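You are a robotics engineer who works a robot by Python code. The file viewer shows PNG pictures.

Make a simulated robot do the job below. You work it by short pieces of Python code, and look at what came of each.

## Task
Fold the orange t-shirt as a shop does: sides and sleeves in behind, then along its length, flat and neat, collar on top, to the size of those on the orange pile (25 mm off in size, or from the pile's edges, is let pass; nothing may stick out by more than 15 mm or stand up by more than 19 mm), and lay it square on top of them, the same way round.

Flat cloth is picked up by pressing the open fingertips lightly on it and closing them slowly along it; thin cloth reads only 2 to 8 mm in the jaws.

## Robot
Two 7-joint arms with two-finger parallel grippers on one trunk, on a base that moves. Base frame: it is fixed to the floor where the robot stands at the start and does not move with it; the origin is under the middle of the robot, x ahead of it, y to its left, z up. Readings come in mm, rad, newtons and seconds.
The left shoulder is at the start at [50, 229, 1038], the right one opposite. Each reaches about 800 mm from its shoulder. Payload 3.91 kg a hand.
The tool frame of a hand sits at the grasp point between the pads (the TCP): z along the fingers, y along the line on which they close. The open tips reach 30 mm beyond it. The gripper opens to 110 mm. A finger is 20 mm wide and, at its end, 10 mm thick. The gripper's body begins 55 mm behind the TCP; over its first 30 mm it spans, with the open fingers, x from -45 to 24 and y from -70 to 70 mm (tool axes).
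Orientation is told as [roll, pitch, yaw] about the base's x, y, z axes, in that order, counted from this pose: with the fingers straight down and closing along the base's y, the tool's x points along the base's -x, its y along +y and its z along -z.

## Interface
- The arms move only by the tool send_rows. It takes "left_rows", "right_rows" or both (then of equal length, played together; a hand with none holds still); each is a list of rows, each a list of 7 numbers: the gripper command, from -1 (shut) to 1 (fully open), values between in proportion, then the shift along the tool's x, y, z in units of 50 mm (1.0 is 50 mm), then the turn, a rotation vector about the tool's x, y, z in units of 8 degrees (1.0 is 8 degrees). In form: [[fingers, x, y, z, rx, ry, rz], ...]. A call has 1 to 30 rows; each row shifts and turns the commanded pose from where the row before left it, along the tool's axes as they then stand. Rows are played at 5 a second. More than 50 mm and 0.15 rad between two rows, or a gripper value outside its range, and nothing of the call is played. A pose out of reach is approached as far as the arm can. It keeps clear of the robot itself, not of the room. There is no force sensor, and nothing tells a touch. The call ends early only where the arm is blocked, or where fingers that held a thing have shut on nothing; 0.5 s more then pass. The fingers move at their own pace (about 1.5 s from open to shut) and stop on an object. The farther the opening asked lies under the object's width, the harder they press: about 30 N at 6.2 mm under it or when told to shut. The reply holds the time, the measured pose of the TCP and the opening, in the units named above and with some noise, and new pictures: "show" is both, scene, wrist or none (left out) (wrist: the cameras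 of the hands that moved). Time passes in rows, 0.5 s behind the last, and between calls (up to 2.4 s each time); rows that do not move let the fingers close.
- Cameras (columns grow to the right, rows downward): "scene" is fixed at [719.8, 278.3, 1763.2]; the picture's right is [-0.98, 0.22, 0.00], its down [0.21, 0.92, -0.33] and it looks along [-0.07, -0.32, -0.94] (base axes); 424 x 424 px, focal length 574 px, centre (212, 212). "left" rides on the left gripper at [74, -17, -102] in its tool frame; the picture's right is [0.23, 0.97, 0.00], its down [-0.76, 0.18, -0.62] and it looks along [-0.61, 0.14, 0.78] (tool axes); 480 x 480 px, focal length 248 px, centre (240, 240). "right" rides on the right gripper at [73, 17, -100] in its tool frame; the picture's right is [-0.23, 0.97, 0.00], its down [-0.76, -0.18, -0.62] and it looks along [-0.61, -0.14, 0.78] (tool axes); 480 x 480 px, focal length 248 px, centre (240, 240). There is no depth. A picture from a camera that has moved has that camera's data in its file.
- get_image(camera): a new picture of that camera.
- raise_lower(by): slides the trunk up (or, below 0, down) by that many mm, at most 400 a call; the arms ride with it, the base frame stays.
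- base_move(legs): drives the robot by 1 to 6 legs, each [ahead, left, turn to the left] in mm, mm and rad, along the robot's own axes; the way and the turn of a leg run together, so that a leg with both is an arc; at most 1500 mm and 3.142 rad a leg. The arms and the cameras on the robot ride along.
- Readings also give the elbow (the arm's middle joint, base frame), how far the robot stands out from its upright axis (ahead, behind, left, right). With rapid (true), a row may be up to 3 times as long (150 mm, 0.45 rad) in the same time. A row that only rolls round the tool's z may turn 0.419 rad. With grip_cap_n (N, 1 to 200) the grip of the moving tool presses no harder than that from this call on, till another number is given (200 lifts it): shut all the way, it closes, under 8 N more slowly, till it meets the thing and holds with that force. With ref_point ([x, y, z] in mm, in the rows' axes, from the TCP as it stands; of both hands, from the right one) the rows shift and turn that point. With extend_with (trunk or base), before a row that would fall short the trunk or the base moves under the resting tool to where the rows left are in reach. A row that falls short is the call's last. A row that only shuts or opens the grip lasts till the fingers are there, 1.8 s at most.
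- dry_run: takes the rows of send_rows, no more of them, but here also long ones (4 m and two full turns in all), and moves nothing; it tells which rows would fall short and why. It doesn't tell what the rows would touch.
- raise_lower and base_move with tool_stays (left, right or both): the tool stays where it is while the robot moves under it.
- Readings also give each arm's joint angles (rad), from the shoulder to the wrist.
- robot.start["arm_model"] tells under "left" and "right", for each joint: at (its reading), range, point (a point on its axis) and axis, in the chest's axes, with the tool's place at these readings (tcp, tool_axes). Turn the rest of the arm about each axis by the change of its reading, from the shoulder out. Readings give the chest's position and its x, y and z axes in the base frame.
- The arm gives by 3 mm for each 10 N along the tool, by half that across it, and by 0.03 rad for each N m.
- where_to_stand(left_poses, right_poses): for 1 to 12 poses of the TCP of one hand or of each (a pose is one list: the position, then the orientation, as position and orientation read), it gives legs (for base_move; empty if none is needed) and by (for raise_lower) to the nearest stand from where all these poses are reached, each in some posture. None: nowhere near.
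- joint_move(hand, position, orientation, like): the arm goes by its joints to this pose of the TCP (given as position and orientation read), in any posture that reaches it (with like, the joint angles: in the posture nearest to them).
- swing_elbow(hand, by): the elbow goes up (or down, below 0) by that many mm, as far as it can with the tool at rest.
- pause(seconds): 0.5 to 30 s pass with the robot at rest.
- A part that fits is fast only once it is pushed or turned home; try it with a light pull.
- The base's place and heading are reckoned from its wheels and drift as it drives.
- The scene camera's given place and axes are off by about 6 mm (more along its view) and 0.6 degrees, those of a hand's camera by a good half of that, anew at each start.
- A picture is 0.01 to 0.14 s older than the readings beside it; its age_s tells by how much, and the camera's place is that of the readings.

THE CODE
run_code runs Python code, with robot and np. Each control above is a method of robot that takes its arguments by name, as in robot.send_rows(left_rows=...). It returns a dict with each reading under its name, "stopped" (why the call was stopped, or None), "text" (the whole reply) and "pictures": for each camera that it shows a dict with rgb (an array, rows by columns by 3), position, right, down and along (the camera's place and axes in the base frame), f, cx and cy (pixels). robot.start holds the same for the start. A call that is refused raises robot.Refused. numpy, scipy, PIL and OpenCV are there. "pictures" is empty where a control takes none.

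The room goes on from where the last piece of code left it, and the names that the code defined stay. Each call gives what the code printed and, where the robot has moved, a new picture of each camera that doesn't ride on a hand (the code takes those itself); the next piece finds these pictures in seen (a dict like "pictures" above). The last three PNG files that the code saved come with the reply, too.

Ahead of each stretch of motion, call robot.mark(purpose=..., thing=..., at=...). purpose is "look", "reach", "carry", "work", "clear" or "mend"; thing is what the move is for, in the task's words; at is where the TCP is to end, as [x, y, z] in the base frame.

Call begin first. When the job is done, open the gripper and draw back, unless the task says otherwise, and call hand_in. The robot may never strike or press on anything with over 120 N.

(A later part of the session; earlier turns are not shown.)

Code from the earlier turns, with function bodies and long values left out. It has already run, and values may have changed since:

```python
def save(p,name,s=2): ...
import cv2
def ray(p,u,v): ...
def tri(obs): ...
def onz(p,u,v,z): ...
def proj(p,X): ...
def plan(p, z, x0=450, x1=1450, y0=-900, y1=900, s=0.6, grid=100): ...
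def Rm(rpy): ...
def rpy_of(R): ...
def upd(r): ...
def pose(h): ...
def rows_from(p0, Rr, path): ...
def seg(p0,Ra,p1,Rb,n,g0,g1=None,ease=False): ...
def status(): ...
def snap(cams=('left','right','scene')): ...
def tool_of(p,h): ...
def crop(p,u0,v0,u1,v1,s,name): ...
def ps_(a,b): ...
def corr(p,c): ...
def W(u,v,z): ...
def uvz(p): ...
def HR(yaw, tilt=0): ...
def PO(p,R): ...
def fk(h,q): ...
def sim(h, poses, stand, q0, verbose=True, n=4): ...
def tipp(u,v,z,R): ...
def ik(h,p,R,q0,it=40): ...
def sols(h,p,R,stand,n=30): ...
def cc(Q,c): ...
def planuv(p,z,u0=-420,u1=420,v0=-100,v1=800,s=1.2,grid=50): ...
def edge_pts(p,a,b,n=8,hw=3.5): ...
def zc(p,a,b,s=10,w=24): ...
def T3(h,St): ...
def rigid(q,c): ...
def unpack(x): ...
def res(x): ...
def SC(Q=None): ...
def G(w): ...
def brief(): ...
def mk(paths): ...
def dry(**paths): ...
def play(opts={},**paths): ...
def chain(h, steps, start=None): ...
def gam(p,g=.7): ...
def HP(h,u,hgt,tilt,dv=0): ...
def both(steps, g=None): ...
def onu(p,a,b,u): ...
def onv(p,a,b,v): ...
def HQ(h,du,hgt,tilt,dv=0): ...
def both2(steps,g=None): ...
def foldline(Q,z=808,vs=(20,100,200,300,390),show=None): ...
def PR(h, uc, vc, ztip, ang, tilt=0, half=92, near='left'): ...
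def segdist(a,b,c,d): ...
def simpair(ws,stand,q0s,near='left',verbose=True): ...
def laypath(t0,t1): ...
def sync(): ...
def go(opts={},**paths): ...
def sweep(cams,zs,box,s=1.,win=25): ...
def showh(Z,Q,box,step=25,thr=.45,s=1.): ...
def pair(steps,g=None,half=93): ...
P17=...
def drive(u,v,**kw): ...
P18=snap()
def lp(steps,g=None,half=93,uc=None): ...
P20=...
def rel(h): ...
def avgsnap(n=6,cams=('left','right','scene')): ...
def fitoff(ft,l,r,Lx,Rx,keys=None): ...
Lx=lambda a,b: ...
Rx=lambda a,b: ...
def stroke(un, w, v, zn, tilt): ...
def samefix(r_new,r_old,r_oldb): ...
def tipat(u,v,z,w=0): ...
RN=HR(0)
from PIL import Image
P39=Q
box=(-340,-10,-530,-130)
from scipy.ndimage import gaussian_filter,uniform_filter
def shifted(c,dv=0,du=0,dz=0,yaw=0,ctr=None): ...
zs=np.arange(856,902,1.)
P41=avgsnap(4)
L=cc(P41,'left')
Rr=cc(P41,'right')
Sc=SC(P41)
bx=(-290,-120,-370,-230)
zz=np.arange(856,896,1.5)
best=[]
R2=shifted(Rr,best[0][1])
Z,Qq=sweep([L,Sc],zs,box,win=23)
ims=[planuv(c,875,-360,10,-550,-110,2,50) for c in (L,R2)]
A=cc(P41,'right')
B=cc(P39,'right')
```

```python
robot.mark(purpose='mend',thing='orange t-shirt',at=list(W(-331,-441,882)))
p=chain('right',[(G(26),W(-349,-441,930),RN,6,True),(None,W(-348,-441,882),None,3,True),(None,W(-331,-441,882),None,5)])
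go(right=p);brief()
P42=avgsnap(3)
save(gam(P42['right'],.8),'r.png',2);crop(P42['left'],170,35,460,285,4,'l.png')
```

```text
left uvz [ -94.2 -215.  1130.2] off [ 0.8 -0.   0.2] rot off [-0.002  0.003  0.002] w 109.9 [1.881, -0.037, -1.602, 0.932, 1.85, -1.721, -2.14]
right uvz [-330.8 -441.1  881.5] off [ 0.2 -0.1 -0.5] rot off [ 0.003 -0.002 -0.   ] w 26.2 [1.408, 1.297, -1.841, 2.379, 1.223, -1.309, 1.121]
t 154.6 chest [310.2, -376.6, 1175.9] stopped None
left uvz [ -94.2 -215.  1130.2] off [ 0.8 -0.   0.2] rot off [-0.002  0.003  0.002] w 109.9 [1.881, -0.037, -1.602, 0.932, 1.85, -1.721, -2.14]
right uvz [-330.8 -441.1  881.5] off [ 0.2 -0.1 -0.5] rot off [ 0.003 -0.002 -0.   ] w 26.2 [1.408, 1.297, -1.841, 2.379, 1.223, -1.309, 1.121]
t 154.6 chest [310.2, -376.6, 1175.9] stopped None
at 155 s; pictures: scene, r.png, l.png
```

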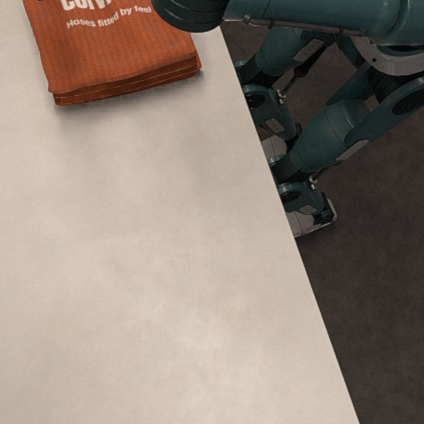

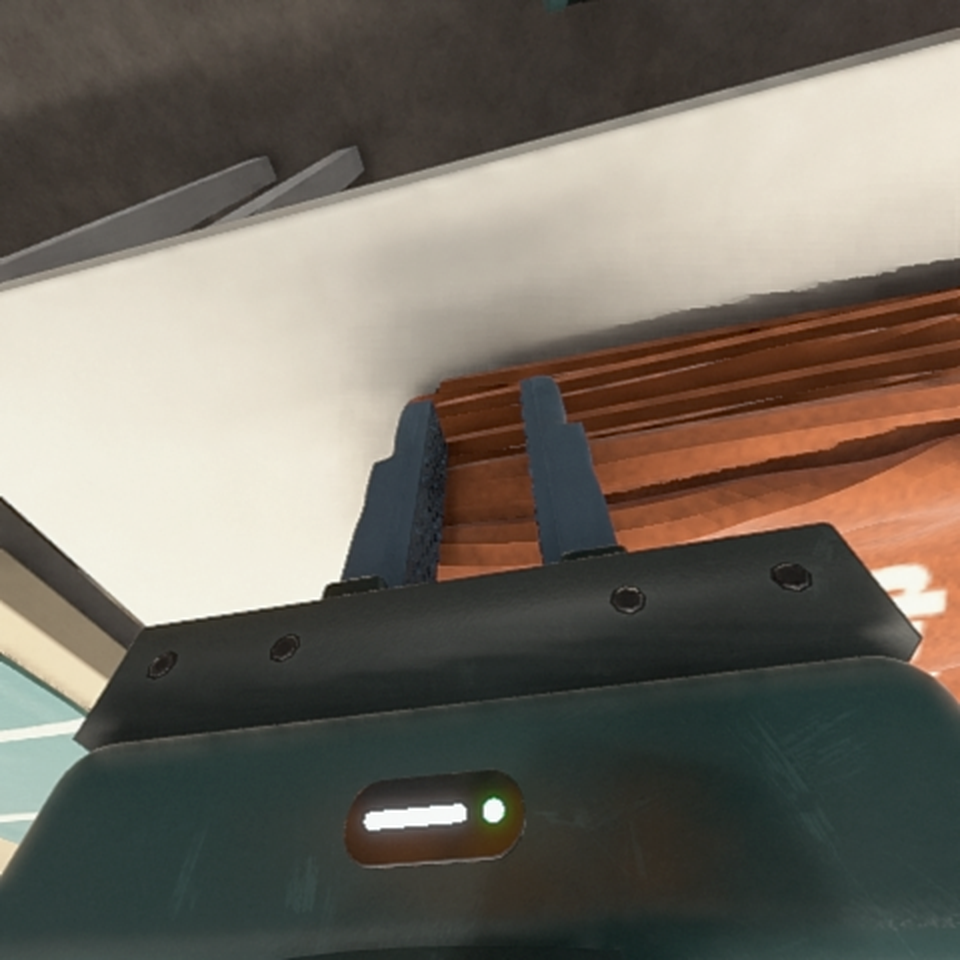

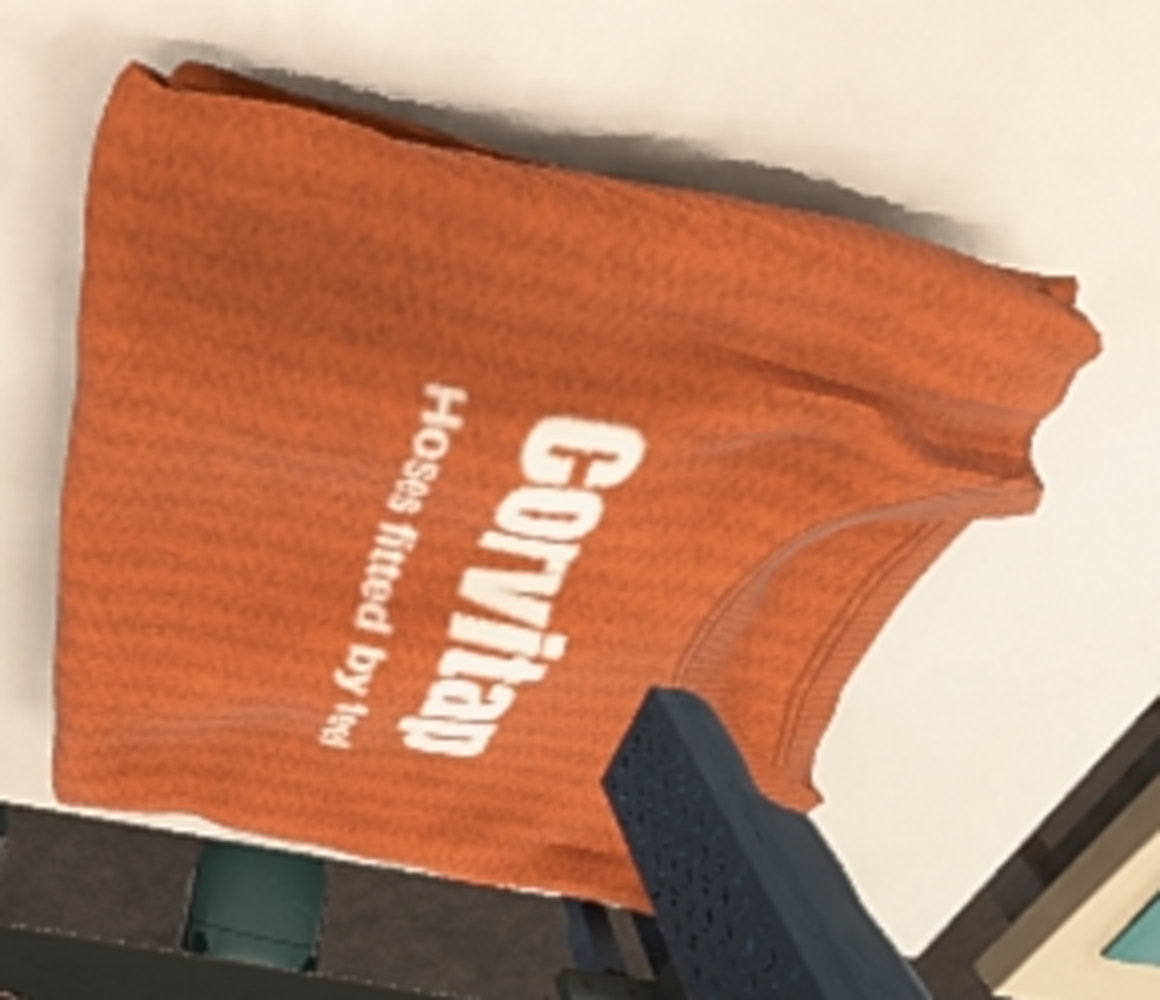

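```python
robot.mark(purpose='mend',thing='orange t-shirt',at=list(W(-300,-420,985)))
p=chain('right',[(None,W(-339,-441,884),None,2),(None,W(-339,-440,930),None,2),(G(110),W(-300,-420,985),None,5,True)])
go(right=p);brief()
P43=avgsnap(4)
save(gam(P43['right'],.8),'r.png',2);crop(P43['left'],170,35,460,285,4,'l.png')
ims=[planuv(gam(cc(q,'right'),.8),868,-360,-200,-530,-180,3,10) for q in (P41,P43)]
Image.fromarray(np.vstack(ims)).save('p.png')
```

```text
left uvz [ -94.3 -215.1 1130.3] off [ 0.7 -0.1  0.3] rot off [-0.002  0.003  0.002] w 109.9 [1.883, -0.037, -1.602, 0.932, 1.852, -1.721, -2.14]
right uvz [-300.1 -420.   984.5] off [-0.1  0.  -0.5] rot off [-0.002  0.002  0.002] w 109.9 [1.67, 1.204, -1.686, 2.354, 1.583, -1.532, 1.131]
t 156.9 chest [310.2, -376.6, 1175.6] stopped None
left uvz [ -94.3 -215.1 1130.3] off [ 0.7 -0.1  0.3] rot off [-0.002  0.003  0.002] w 109.9 [1.883, -0.037, -1.602, 0.932, 1.852, -1.721, -2.14]
right uvz [-300.1 -420.   984.5] off [-0.1  0.  -0.5] rot off [-0.002  0.002  0.002] w 109.9 [1.67, 1.204, -1.686, 2.354, 1.583, -1.532, 1.131]
t 156.9 chest [310.2, -376.6, 1175.6] stopped None
at 157 s; pictures: scene, r.png, l.png, p.png
```

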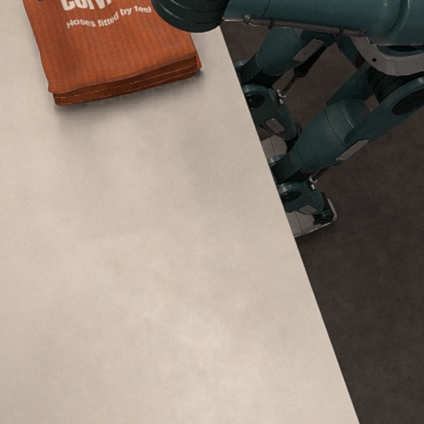

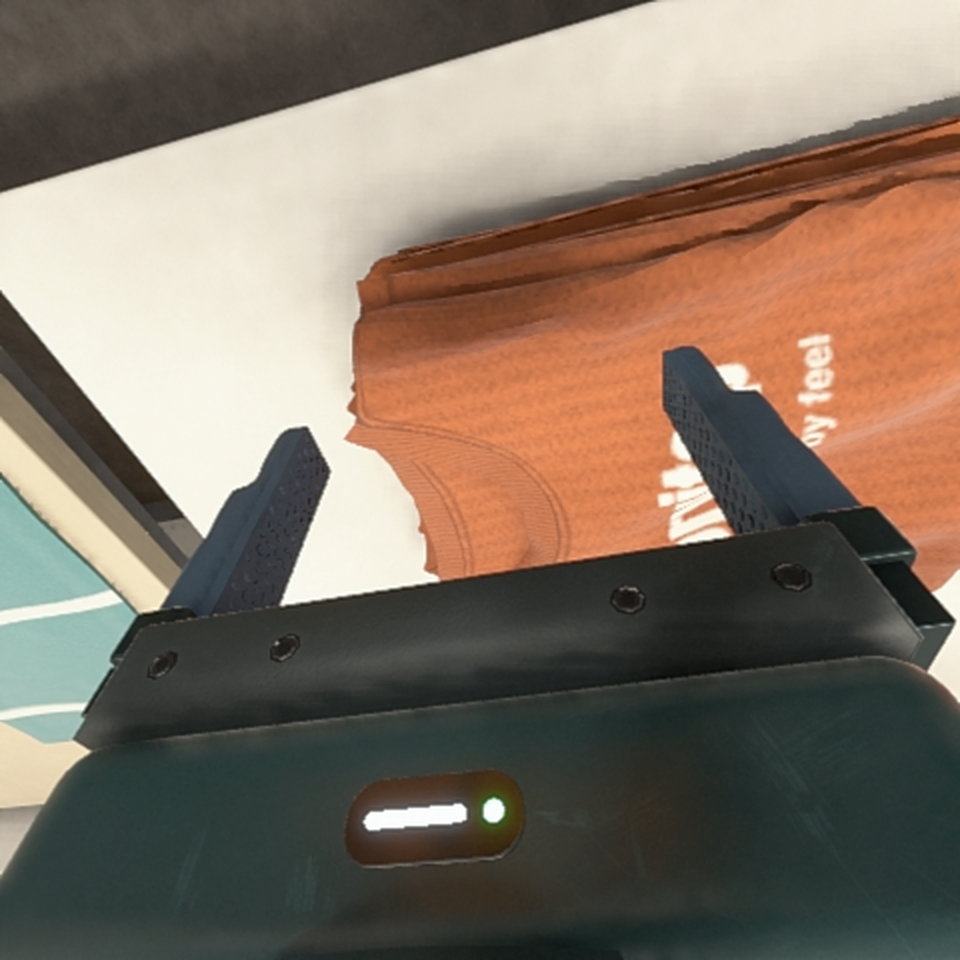

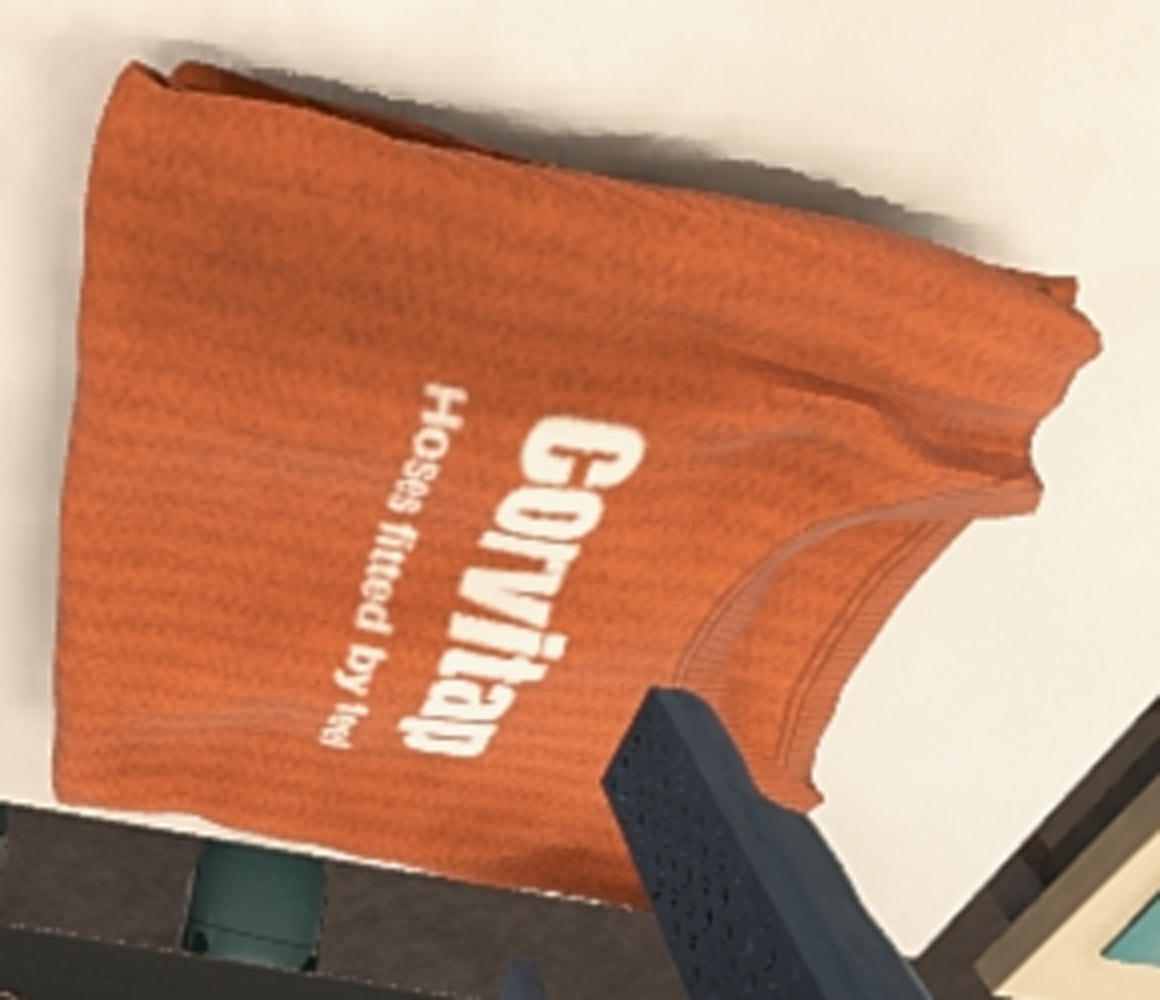

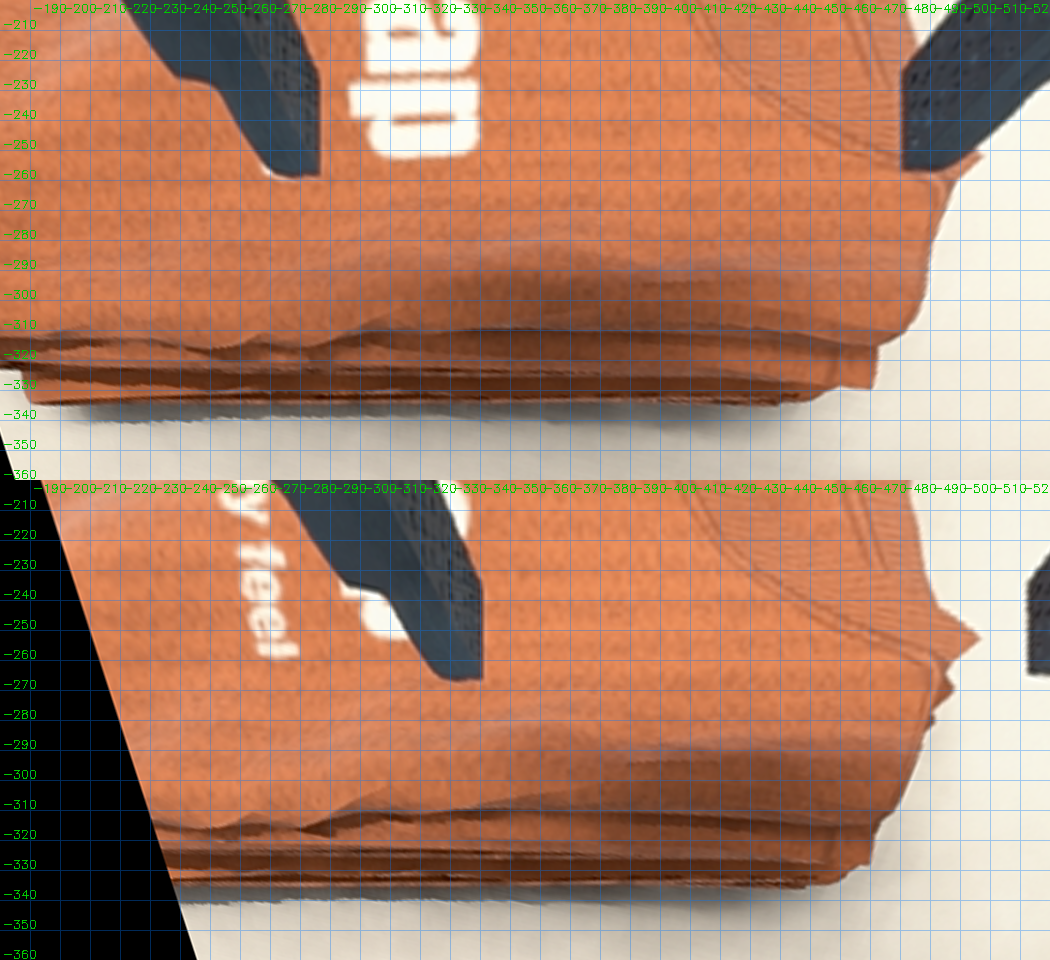

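```python
def vol(cams,zs,box,s=1.,win=9,sig=(0.8,4)):
    u0,u1,v0,v1=box;sc=[];ms=[]
    for z in zs:
        ims=[]
        for p in cams:
            I=planuv(p,z,u0,u1,v0,v1,s,grid=0).astype(float);m=(I[...,0]>1.35*I[...,2])|(I.min(-1)>190)
            g=np.log(I[...,1]+5);g=gaussian_filter(g,sig[0])-gaussian_filter(g,sig[1]);ims.append((g,uniform_filter(m*1.,win)>.98))
        tot=0;n=0
        for i in range(len(ims)):
            for j in range(i):
                a,b_=ims[i][0],ims[j][0];m=ims[i][1]&ims[j][1]
                tot=tot+m*uniform_filter(a*b_,win)/np.sqrt(uniform_filter(a*a,win)*uniform_filter(b_*b_,win)+1e-12);n=n+m
        sc.append(tot/np.maximum(n,1));ms.append(n>0)
    return np.array(sc),np.array(ms)
def sgm(sc,lam=.25,cap=3.):
    Cst=(1-sc).transpose(1,2,0).astype(np.float32);D=Cst.shape[2]
    d=np.abs(np.arange(D)[:,None]-np.arange(D)[None]);Pm=np.minimum(lam*d**1.5,cap).astype(np.float32)
    tot=np.zeros_like(Cst)
    for ax in(0,1):
        for fl in(1,-1):
            X=np.moveaxis(Cst,ax,0)[::fl];Lr=np.empty_like(X);Lr[0]=X[0]
            for i in range(1,len(X)):
                m=(Lr[i-1][:,:,None]+Pm[None]*(1 if ax==0 else 2)).min(1);Lr[i]=X[i]+m-m.min(1,keepdims=True)
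            tot+=np.moveaxis(Lr[::fl],0,ax)
    k=tot.argmin(2);return k,np.take_along_axis(sc,k[None],0)[0]
def hpic(Z,Qq,box,s=3,thr=.3):
    im=cv2.applyColorMap(np.clip((Z-858)/(898-858)*255,0,255).astype(np.uint8),cv2.COLORMAP_JET)[...,::-1].copy()
    im[gaussian_filter(Qq,2)<thr]//=4
    im=cv2.resize(im,None,fx=s,fy=s,interpolation=cv2.INTER_NEAREST);u0,u1,v0,v1=box
    for u in range(int(np.ceil(u0/50)*50),u1,50):cv2.line(im,(0,int((u1-u)*s)),(im.shape[1],int((u1-u)*s)),(255,255,255),1);cv2.putText(im,str(u),(2,int((u1-u)*s)-2),0,.5,(255,255,255),1)
    for v in range(int(np.ceil(v0/50)*50),v1,50):cv2.line(im,(int((v1-v)*s),0),(int((v1-v)*s),im.shape[0]),(255,255,255),1);cv2.putText(im,str(v),(int((v1-v)*s)+2,14),0,.5,(255,255,255),1)
    return im
zs=np.arange(856,902,1.)
sc,ms=vol([cc(P39,'left'),shifted(cc(P39,'right'),3.)],zs,box)
k,Qq=sgm(sc,.35,8);Z39=zs[k];Image.fromarray(hpic(Z39,Qq,box)).save('h1.png')
showh(Z39[:130,170:],gaussian_filter(Qq,2)[:130,170:],(-140,-10,-530,-300),step=8,thr=.3)
```

```text
v -310 -318 -326 -334 -342 -350 -358 -366 -374 -382 -390 -398 -406 -414 -422 -430 -438 -446 -454 -462 -470 -478 -486 -494 -502 -510 -518 -526
 -20    .    .    .    .    .    .    .    .    .    .    .    .    .    .    .    .    .    .  859  859  859  859  859    .    .    .    .    .
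 -28    .    .    .    .    .  867  867  866    .  866  866    .    .    .    .    .    .    .  861    .    .  865    .    .    .    .  862  861
 -36  871  870  870  869  869  869  869  869  869  869  869  870  871  872  873  873  873  873  873  873    .    .    .  864  859  863  868  868
 -44  879    .  879  879  879  879  878  878  879  878  878  880  880  881  881  881  881  882  882  857  881  870  876  868  858  864  868    .
 -52  879  878  878  878  878  878  878  878  877  876  876  876  878  879  880  880  880  880  880  879  878  869  877  866  857  857    .    .
 -60  878  878  877  877  875  875  875  875  875  875  875  876  878  878  879  880  880  880  880  879  879  871  879  868  858    .    .    .
 -68  874  873  873  880  871  880  880  880  880  879  880  881  880  880  880  879  870  887  885  858  880  867  859  866    .    .    .    .
 -76  871  871  870  869  870  877  877  877  878  879  879  879  879  880  881  881  881  876  882  856  881  869  861  870    .    .    .    .
 -84  871  881  881  881  881  887  886  886  881  881  881  880  880  880  882  882  882  882  881  861  879  868  868    .    .    .    .    .
 -92  879  879  879  879  879  880  881  881  882  881  880  880  878  878  879  882  882  882  882  859  880  866    .    .    .    .    .    .
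-100    .    .    .    .  879  878  876  874  873  870  869  869  869  873  875  878  870  885  885  866  881    .    .    .    .    .    .    .
-108    .    .    .    .    .  880  874  872  871  870  869  869  869  874  875  886  886  886  887  856    .    .    .    .    .    .    .    .
-116    .    .  881    .    .  876  874  872  871  870  870  871  872  875    .  871  871  884  869    .    .    .    .    .    .    .    .    .
-124    .    .    .    .  879  876  875  874  873  873  873  873  874  875  869  868  867  867  867  862    .    .    .    .    .    .    .    .
-132    .    .    .    .  879  877  877  876  875  875  875  876  876  875  867  866  867  868  867    .    .    .    .    .    .    .    .    .
at 157 s; pictures: h1.png
```

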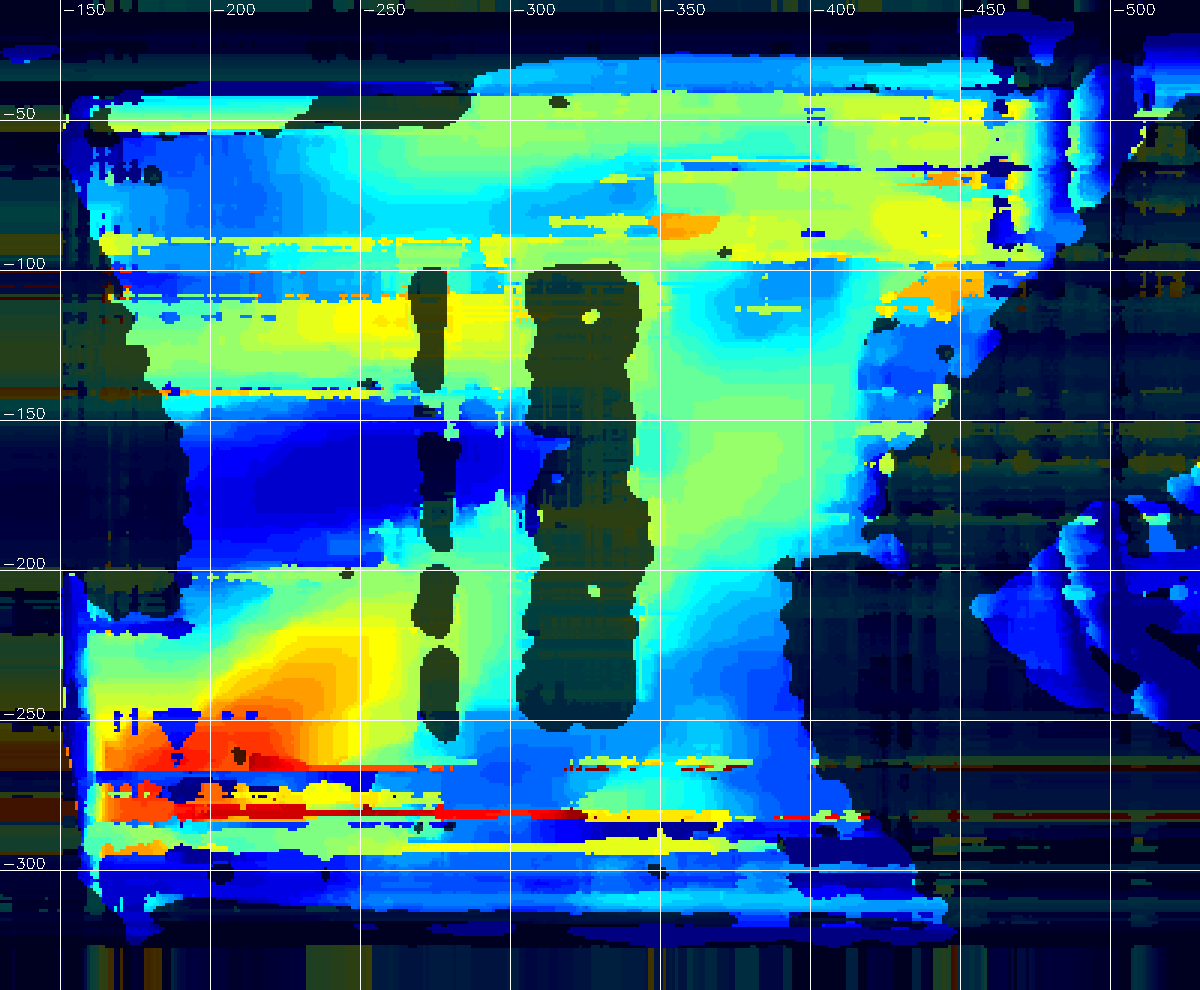

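```python
bn=(-335,-200,-510,-150)
sc,ms=vol([cc(P41,'right'),cc(P43,'right')],zs,bn,win=11)
k,Qq=sgm(sc,.35,8);Za=zs[k];a=hpic(Za,Qq,bn)
showh(Za,gaussian_filter(Qq,2),bn,step=12,thr=.3)
sc,ms=vol([cc(P43,'left'),shifted(cc(P43,'right'),3.)],zs,bn,win=9)
k,Qq=sgm(sc,.35,8);Zb=zs[k];b=hpic(Zb,Qq,bn)
sc,ms=vol([cc(P41,'left'),shifted(cc(P41,'right'),3.)],zs,bn,win=9)
k,Qq=sgm(sc,.35,8);Zb=zs[k];c=hpic(Zb,Qq,bn)
Image.fromarray(np.vstack([a,b,c])).save('h1.png')
```

```text
v -160 -172 -184 -196 -208 -220 -232 -244 -256 -268 -280 -292 -304 -316 -328 -340 -352 -364 -376 -388 -400 -412 -424 -436 -448 -460 -472 -484 -496 -508
-210    .    .    .    .  866  876    .    .    .    .    .    .    .    .    .  877  878  877  877  877  877  877  874  873  869  873  873    .    .    .
-222    .    .    .    .  869  877    .    .    .    .    .    .    .    .    .    .  880  877  877  876  876  876  875  872  872  872    .    .    .    .
-234    .    .    .    .    .  868  880    .    .    .    .    .    .    .    .    .  876  876  876  876  876  876  876  876  874  875    .    .    .    .
-246    .    .    .    .    .  866  881  879    .    .    .    .    .    .    .    .    .  875  875  875  875  875  875  875  875  875  874    .    .    .
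-258    .    .    .    .    .  862  874  875  876    .    .    .  876    .    .    .  873  875  875  874  874  875  875  875  874  875  866    .    .  864
-270    .    .    .    .    .    .  870  874  874  873  869  869  875  875    .    .  873  875  875  875  875  875  876  876  877  877  877  871  882  865
-282    .    .    .    .    .    .  863  875  876  876  876  876  877  877  877  877  878  878  878  877  877  877  877  877  878  878  878  872  879  863
-294    .    .    .    .    .    .  856  875  879  879  879  881  884  887  886  886  888  888  887  888  885  883  885  884  885  883  883    .  883  865
-306    .    .    .    .    .    .  856  864  882  882  884  884  885  888  864  887  890  864  889  865  864  864  890  890  890  890  886  890  889  856
-318    .    .    .    .    .    .  856  867  876  876  876  876  876  876  856  868  876  861  874  871  871  863  873  870  861  880    .  887    .    .
-330    .    .    .    .    .    .    .  866  883  885  886  866  888  892  866  866  895  867  896  869  869  869  874  877  877    .    .    .    .  863
at 157 s; pictures: h1.png
```

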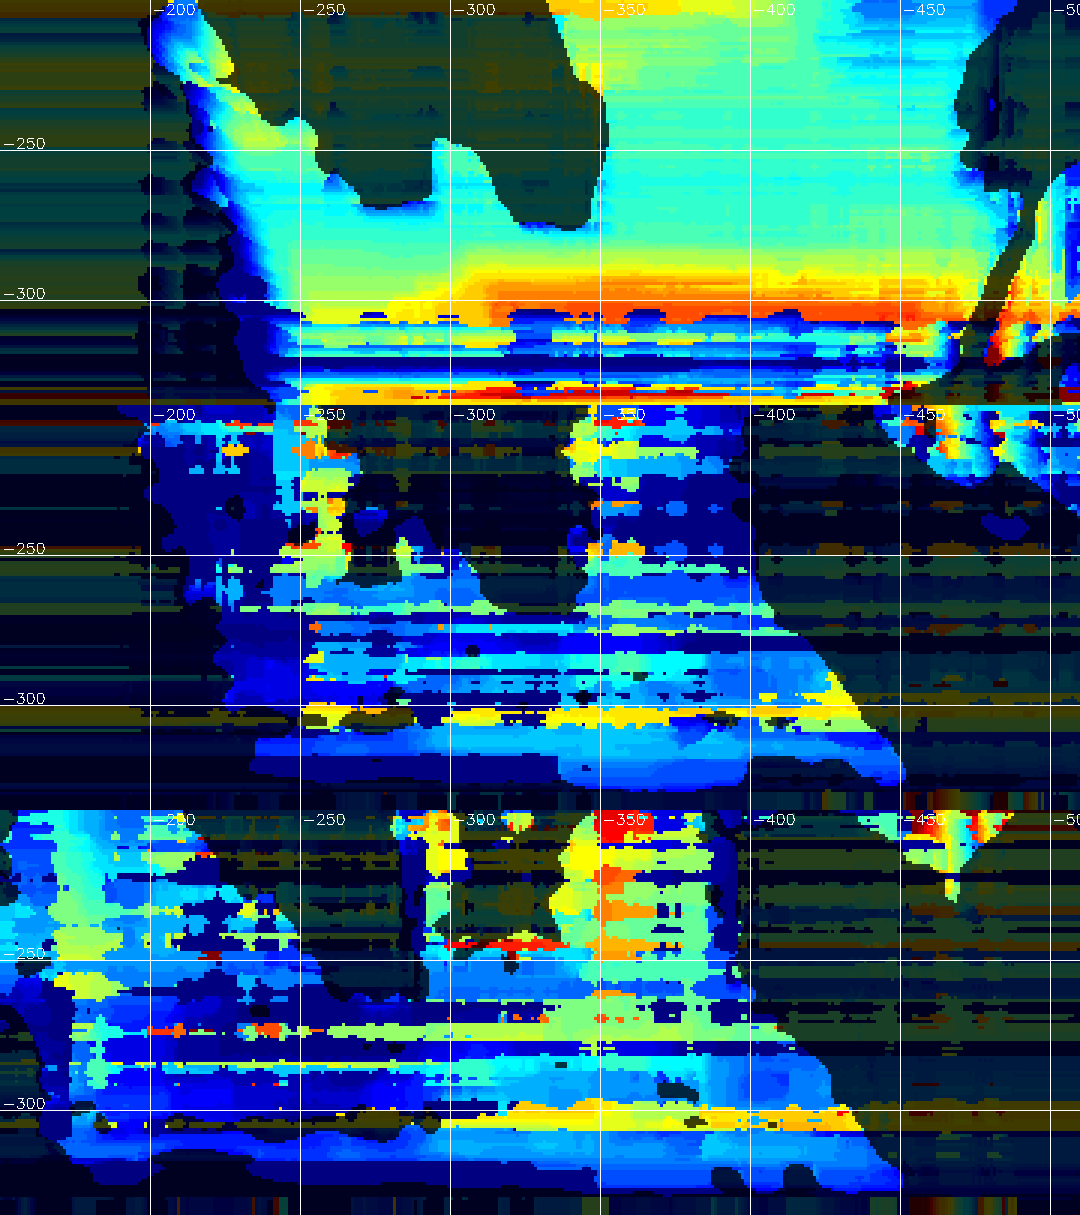

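```python
import re
for n in sorted([k for k in globals() if re.match(r'^P\d+[a-z]?$',k)],key=lambda s:(int(re.findall(r'\d+',s)[0]),s)):
    q=globals()[n]
    if not isinstance(q,dict):continue
    s=n
    for c in('left','right'):
        if c in q and isinstance(q[c],dict):
            pr=proj(q[c],W(-178,-330,857)[None])[0]
            s+=' | %s %s px%s'%(c[0],uvz(q[c]['position']).round(0).astype(int),pr.round(0).astype(int))
    print(s)
```

```text
P1 | l [-493  512 1358] px[-216   22] | r [-531  -13 1356] px[139 159]
P2 | l [-259  650 1359] px[-1044  -544] | r [-256  124 1357] px[-66  37]
P3 | l [-153  728 1053] px[156 454] | r [-156  -50 1050] px[ 706 3987]
P4 | l [-164  715  937] px[149 505] | r [-175  -55  931] px[375 821]
P5 | l [-163  715  937] px[149 504] | r [-174  -55  931] px[368 822]
P6 | l [-189  715 1094] px[164 438] | r [-196  -56 1089] px[ -804 -5767]
P7 | l [-390  717 1432] px[159 332] | r [-396  -56 1427] px[ 280 -279]
P8 | l [ -86  718 1179] px[104 425] | r [ -93  -59 1173] px[  5434 -15104]
P9 | l [-245  719 1045] px[154 453] | r [-269  -55 1039] px[1357 7817]
P10 | l [-291  719 1038] px[164 447] | r [-314  -55 1033] px[-2085 -9974]
P11 | l [-379  716  902] px[200 467] | r [-399  -52  897] px[6155 9411]
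P12 | l [-292  656 1113] px[124 419] | r [-226   17 1112] px[ 124 6885]
P13 | l [-336  318 1012] px[-1037    75] | r [  -6  315 1011] px[1547   77]
P14 | l [-336  317  938] px[-2055   104] | r [ -7 314 935] px[2747  106]
P15 | l [-335  317  939] px[-1987   119] | r [ -6 315 935] px[2751   97]
P16 | l [-367  268 1312] px[-159   89] | r [ -36  262 1310] px[677  37]
P17 | l [ -55  386 1341] px[541 205] | r [-389  386 1340] px[-30 234]
P18 | l [ -37 -379 1341] px[198 130] | r [-370 -379 1340] px[285 157]
P19 | l [ -11 -471 1255] px[-68 144] | r [-343 -470 1255] px[546 146]
P20 | l [ -12 -256 1166] px[146 180] | r [-344 -256 1165] px[333 179]
P21 | l [ -12 -268 1167] px[138 179] | r [-343 -264 1165] px[342 181]
P22 | l [  -8 -109  964] px[281 242] | r [-342 -109  962] px[196 238]
P23 | l [-12 -88 955] px[293 242] | r [-343  -93  953] px[182 237]
P24 | l [-12 -67 961] px[301 235] | r [-344  -73  959] px[175 230]
P25 | l [ -21 -199 1232] px[296 184] | r [-389 -272 1231] px[235 204]
P26 | l [ -21 -198 1232] px[296 184] | r [-203 -472 1061] px[247 226]
P27 | l [ -21 -198 1232] px[296 184] | r [-203 -470  997] px[249 270]
P28 | l [ -21 -198 1232] px[296 184] | r [-197 -470  997] px[255 268]
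P29 | l [ -21 -199 1232] px[296 184] | r [-198 -514 1141] px[256 214]
P30 | l [ -21 -198 1232] px[296 184] | r [-210 -457  999] px[251 253]
P31 | l [ -21 -198 1232] px[296 184] | r [-202 -457 1000] px[261 252]
P32 | l [ -21 -198 1232] px[296 184] | r [-195 -457 1001] px[269 250]
P33 | l [ -21 -199 1232] px[296 184] | r [-198 -512 1141] px[256 214]
P34 | l [ -21 -198 1232] px[296 184] | r [-113 -463 1003] px[364 237]
P35 | l [ -21 -199 1232] px[296 184] | r [-199 -513 1141] px[256 214]
P35a | r [-148 -492 1101] px[298 211]
P36 | l [ -21 -198 1232] px[296 184] | r [-330 -333  998] px[286 274]
P37 | l [ -21 -198 1232] px[296 184] | r [-348 -333  999] px[288 287]
P38 | l [ -21 -199 1232] px[296 184] | r [-357 -273 1159] px[229 211]
P38a | l [ -21 -199 1232] px[296 184] | r [-374 -353 1179] px[284 201]
P39 | l [ -21 -199 1232] px[296 184] | r [-357 -273 1159] px[229 211]
P40a | l [ -21 -198 1232] px[296 184] | r [-367 -226  997] px[178 318]
P40b | l [ -21 -199 1232] px[296 184] | r [-375 -226  996] px[181 322]
P41 | l [ -21 -198 1232] px[296 184] | r [-373 -353 1101] px[293 235]
P42 | l [ -21 -199 1232] px[296 184] | r [-404 -424  982] px[399 326]
P43 | l [ -21 -199 1232] px[296 184] | r [-373 -403 1085] px[339 235]
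at 157 s; pictures: none, as the robot has not moved
```

```python
def pv(q,c,z):return planuv(gam(cc(q,c),.8),z,-350,0,-540,-120,1.8,25)
a=np.hstack([pv(P20,'left',855),pv(P20,'right',855)]);b=np.hstack([pv(P43,'left',868),pv(P39,'right',862)])
Image.fromarray(np.vstack([a,b])).save('p.png')
a=np.hstack([pv(P17,'left',855),pv(P17,'right',855)]);b=np.hstack([pv(P18,'left',855),pv(P18,'right',855)])
Image.fromarray(np.vstack([a,b])).save('p2.png')
```

```text
at 157 s; pictures: p.png, p2.png
```

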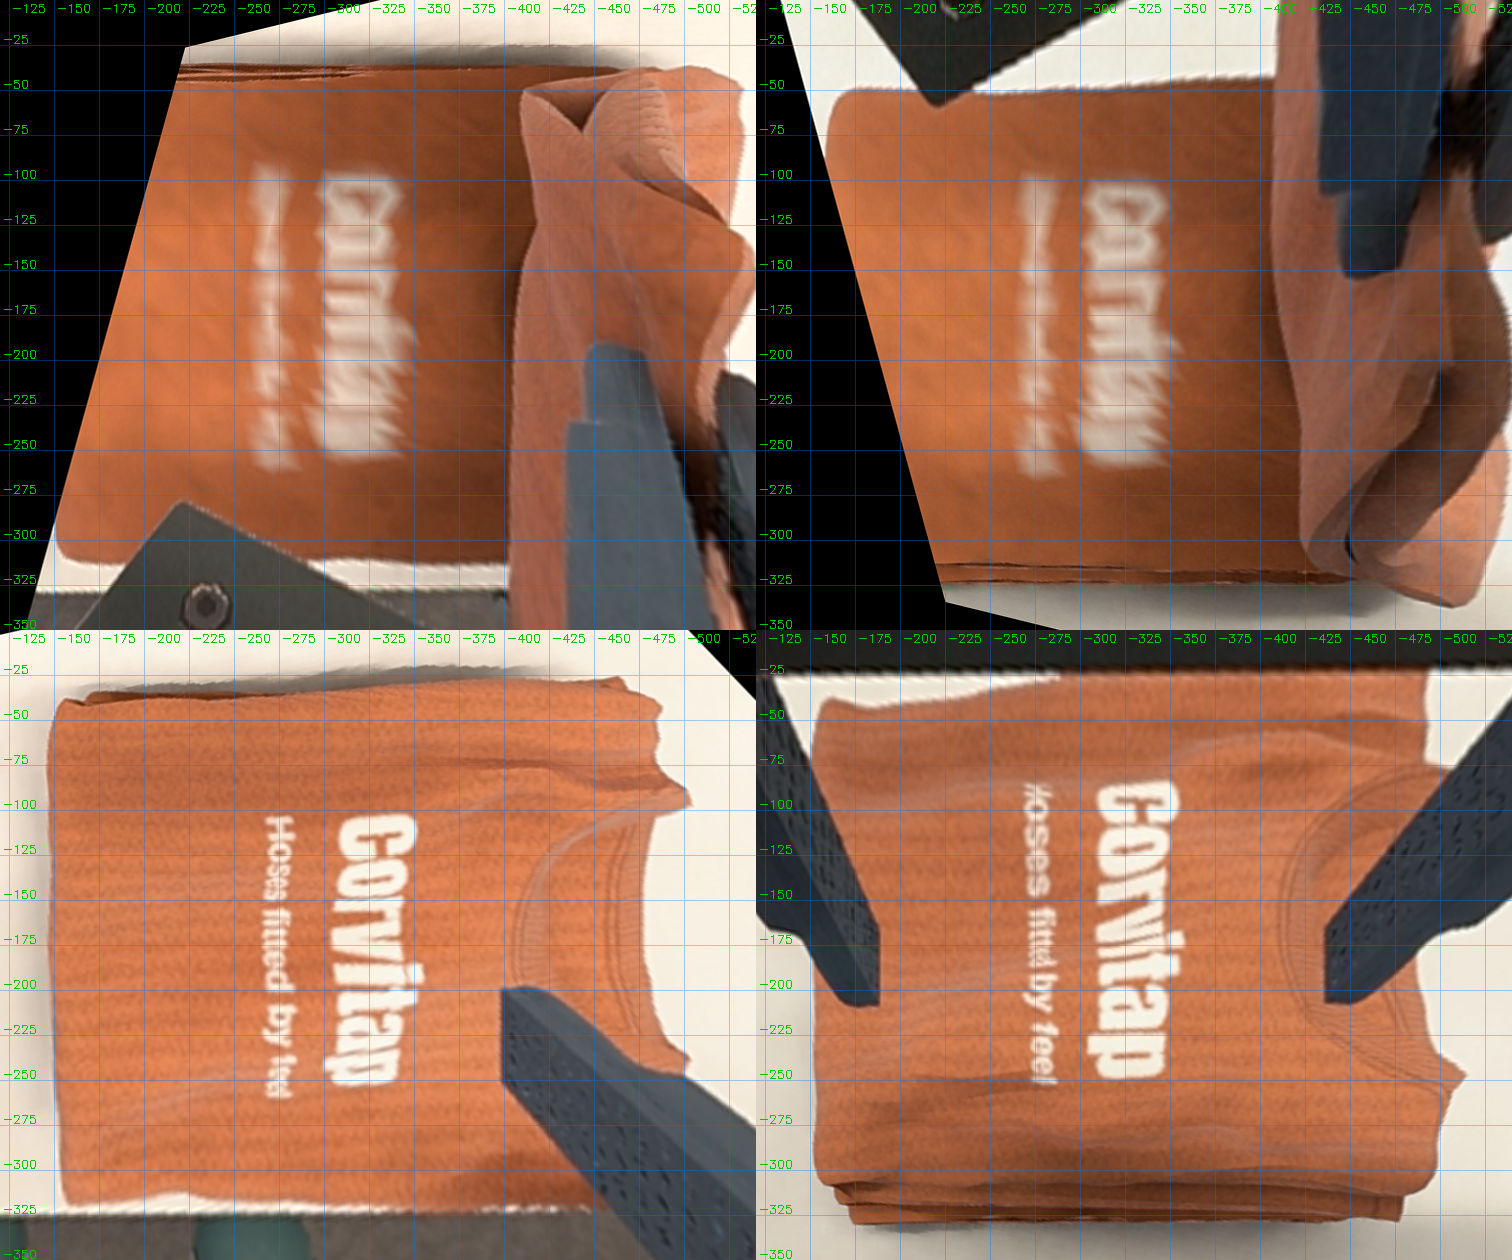

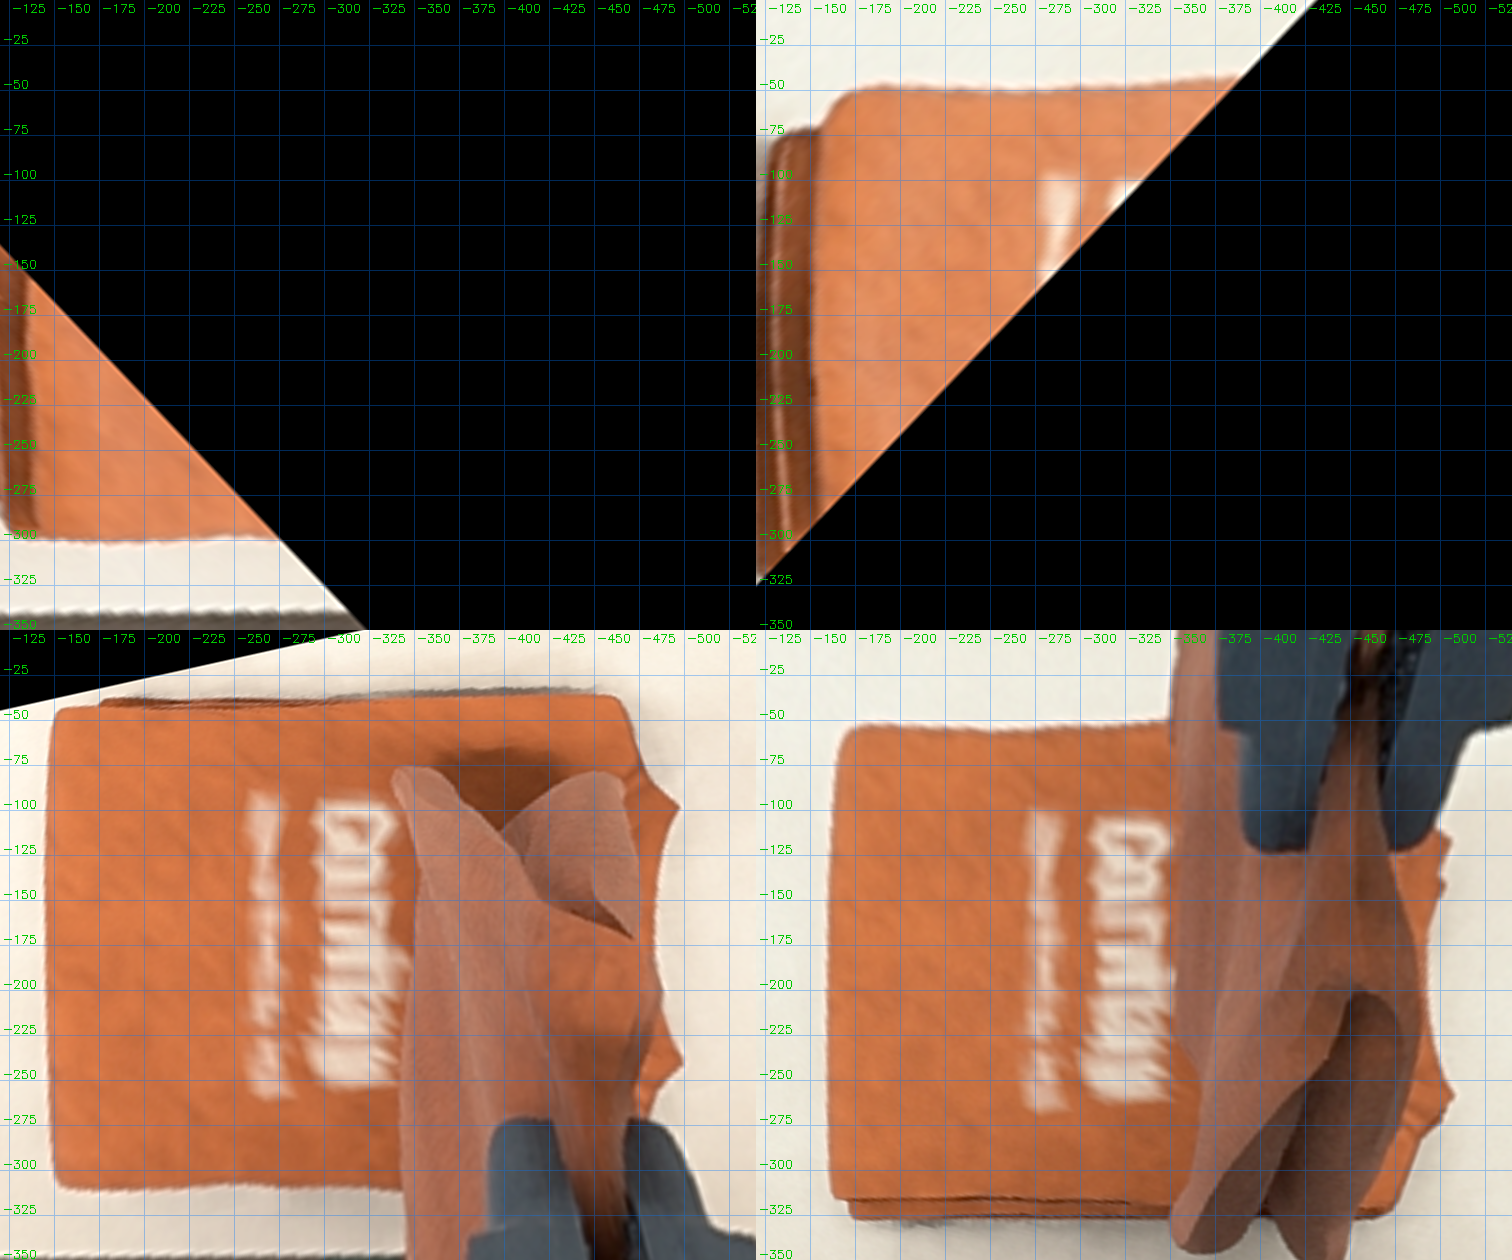

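```python
robot.mark(purpose='mend',thing='orange t-shirt',at=list(W(-312,-438,891)))
p=chain('right',[(G(26),W(-334,-438,922),RN,6,True),(None,W(-330,-438,902),None,2),(None,W(-323,-438,893),None,3)])
go(right=p);brief()
P44=avgsnap(3)
crop(gam(P44['right'],.7),140,130,480,310,4,'r.png');crop(P44['left'],170,35,460,285,4,'l.png')
```

```text
left uvz [ -94.3 -214.9 1130.3] off [0.7 0.1 0.3] rot off [-0.002  0.003  0.002] w 109.9 [1.881, -0.037, -1.602, 0.932, 1.852, -1.721, -2.14]
right uvz [-323.  -438.3  893.4] off [ 0.  -0.3  0.4] rot off [-0.     0.004 -0.   ] w 25.8 [1.442, 1.278, -1.819, 2.368, 1.276, -1.344, 1.115]
t 159.6 chest [310.1, -376.5, 1175.6] stopped None
left uvz [ -94.3 -214.9 1130.3] off [0.7 0.1 0.3] rot off [-0.002  0.003  0.002] w 109.9 [1.881, -0.037, -1.602, 0.932, 1.852, -1.721, -2.14]
right uvz [-323.  -438.3  893.4] off [ 0.  -0.3  0.4] rot off [-0.     0.004 -0.   ] w 25.8 [1.442, 1.278, -1.819, 2.368, 1.276, -1.344, 1.115]
t 159.6 chest [310.1, -376.5, 1175.6] stopped None
at 160 s; pictures: scene, r.png, l.png
```

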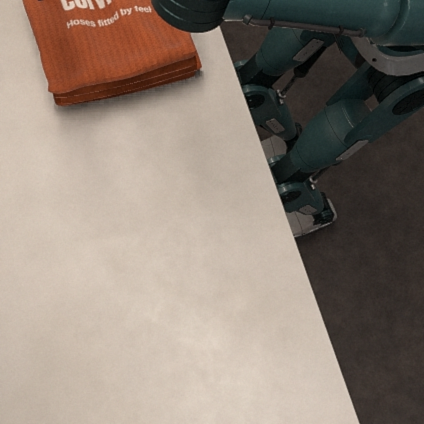

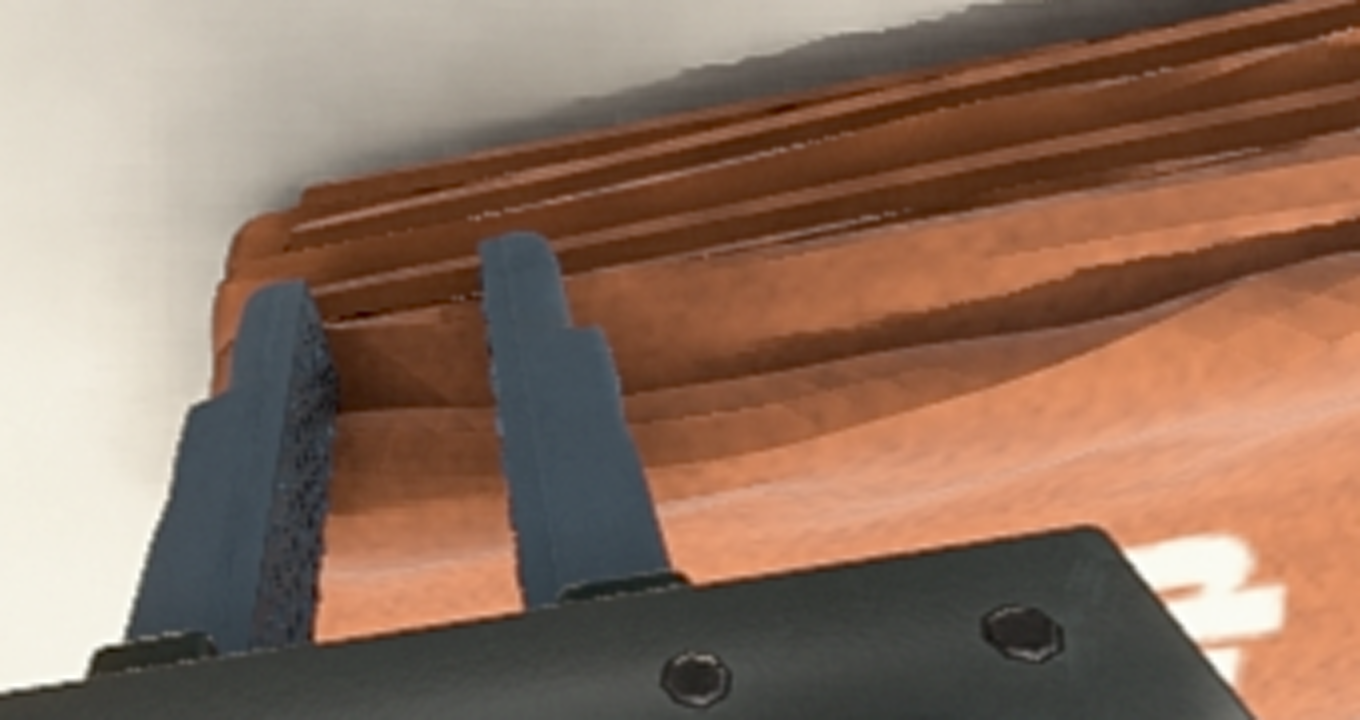

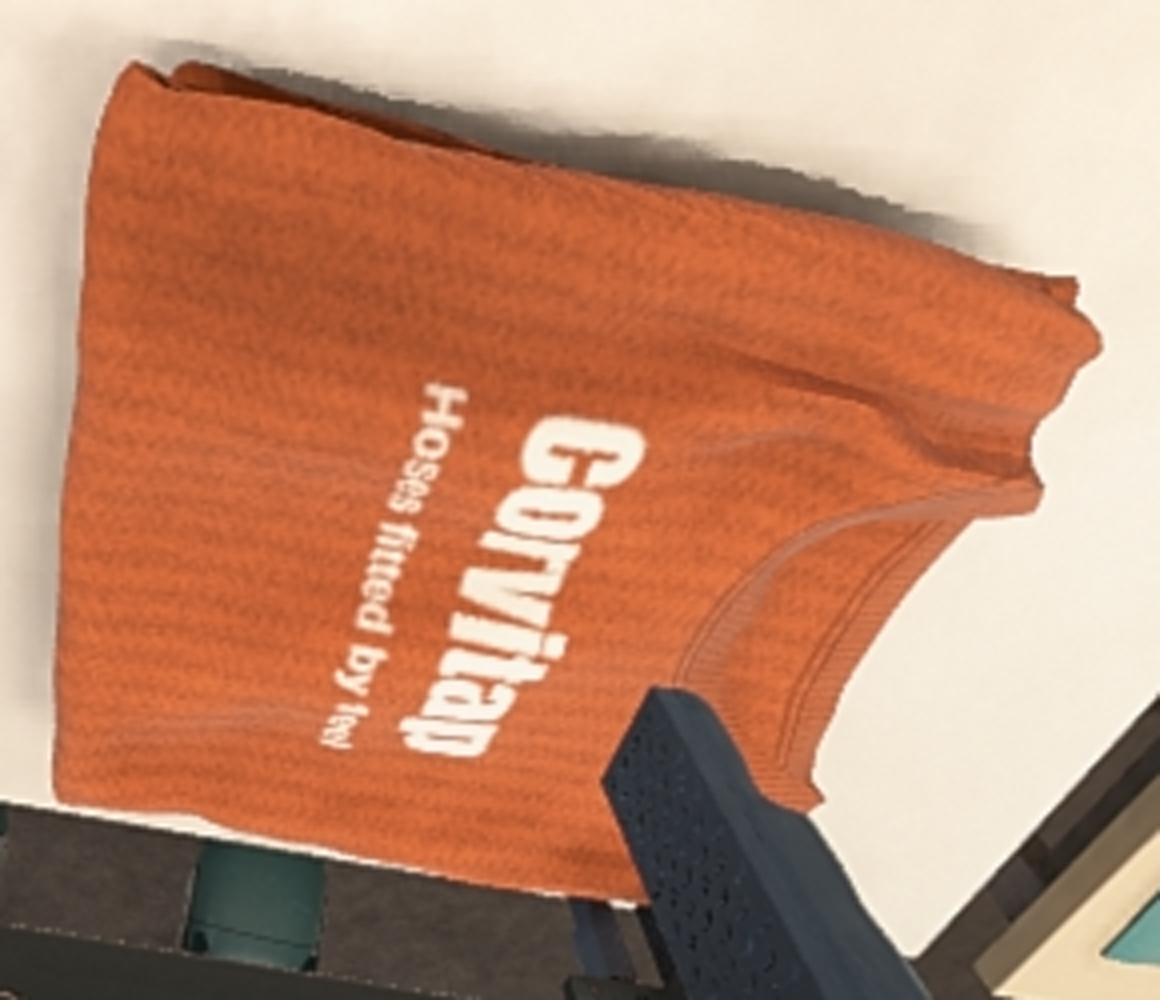

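```python
p=chain('right',[(None,W(-321,-438,890.8),None,1),(None,W(-309.5,-438,890.5),None,5)])
go(right=p);brief()
P45=avgsnap(3)
crop(gam(P45['right'],.7),140,130,480,310,4,'r.png');crop(P45['left'],170,35,460,285,4,'l.png')
```

```text
left uvz [ -94.5 -214.9 1130.4] off [0.5 0.1 0.4] rot off [-0.002  0.002  0.002] w 109.9 [1.881, -0.037, -1.602, 0.932, 1.85, -1.721, -2.14]
right uvz [-310.2 -438.6  890.4] off [-0.7 -0.6 -0.1] rot off [-0.     0.004  0.002] w 25.8 [1.438, 1.248, -1.81, 2.32, 1.29, -1.337, 1.093]
t 161.1 chest [309.9, -376.5, 1175.6] stopped None
left uvz [ -94.5 -214.9 1130.4] off [0.5 0.1 0.4] rot off [-0.002  0.002  0.002] w 109.9 [1.881, -0.037, -1.602, 0.932, 1.85, -1.721, -2.14]
right uvz [-310.2 -438.6  890.4] off [-0.7 -0.6 -0.1] rot off [-0.     0.004  0.002] w 25.8 [1.438, 1.248, -1.81, 2.32, 1.29, -1.337, 1.093]
t 161.1 chest [309.9, -376.5, 1175.6] stopped None
at 161 s; pictures: scene, r.png, l.png
```

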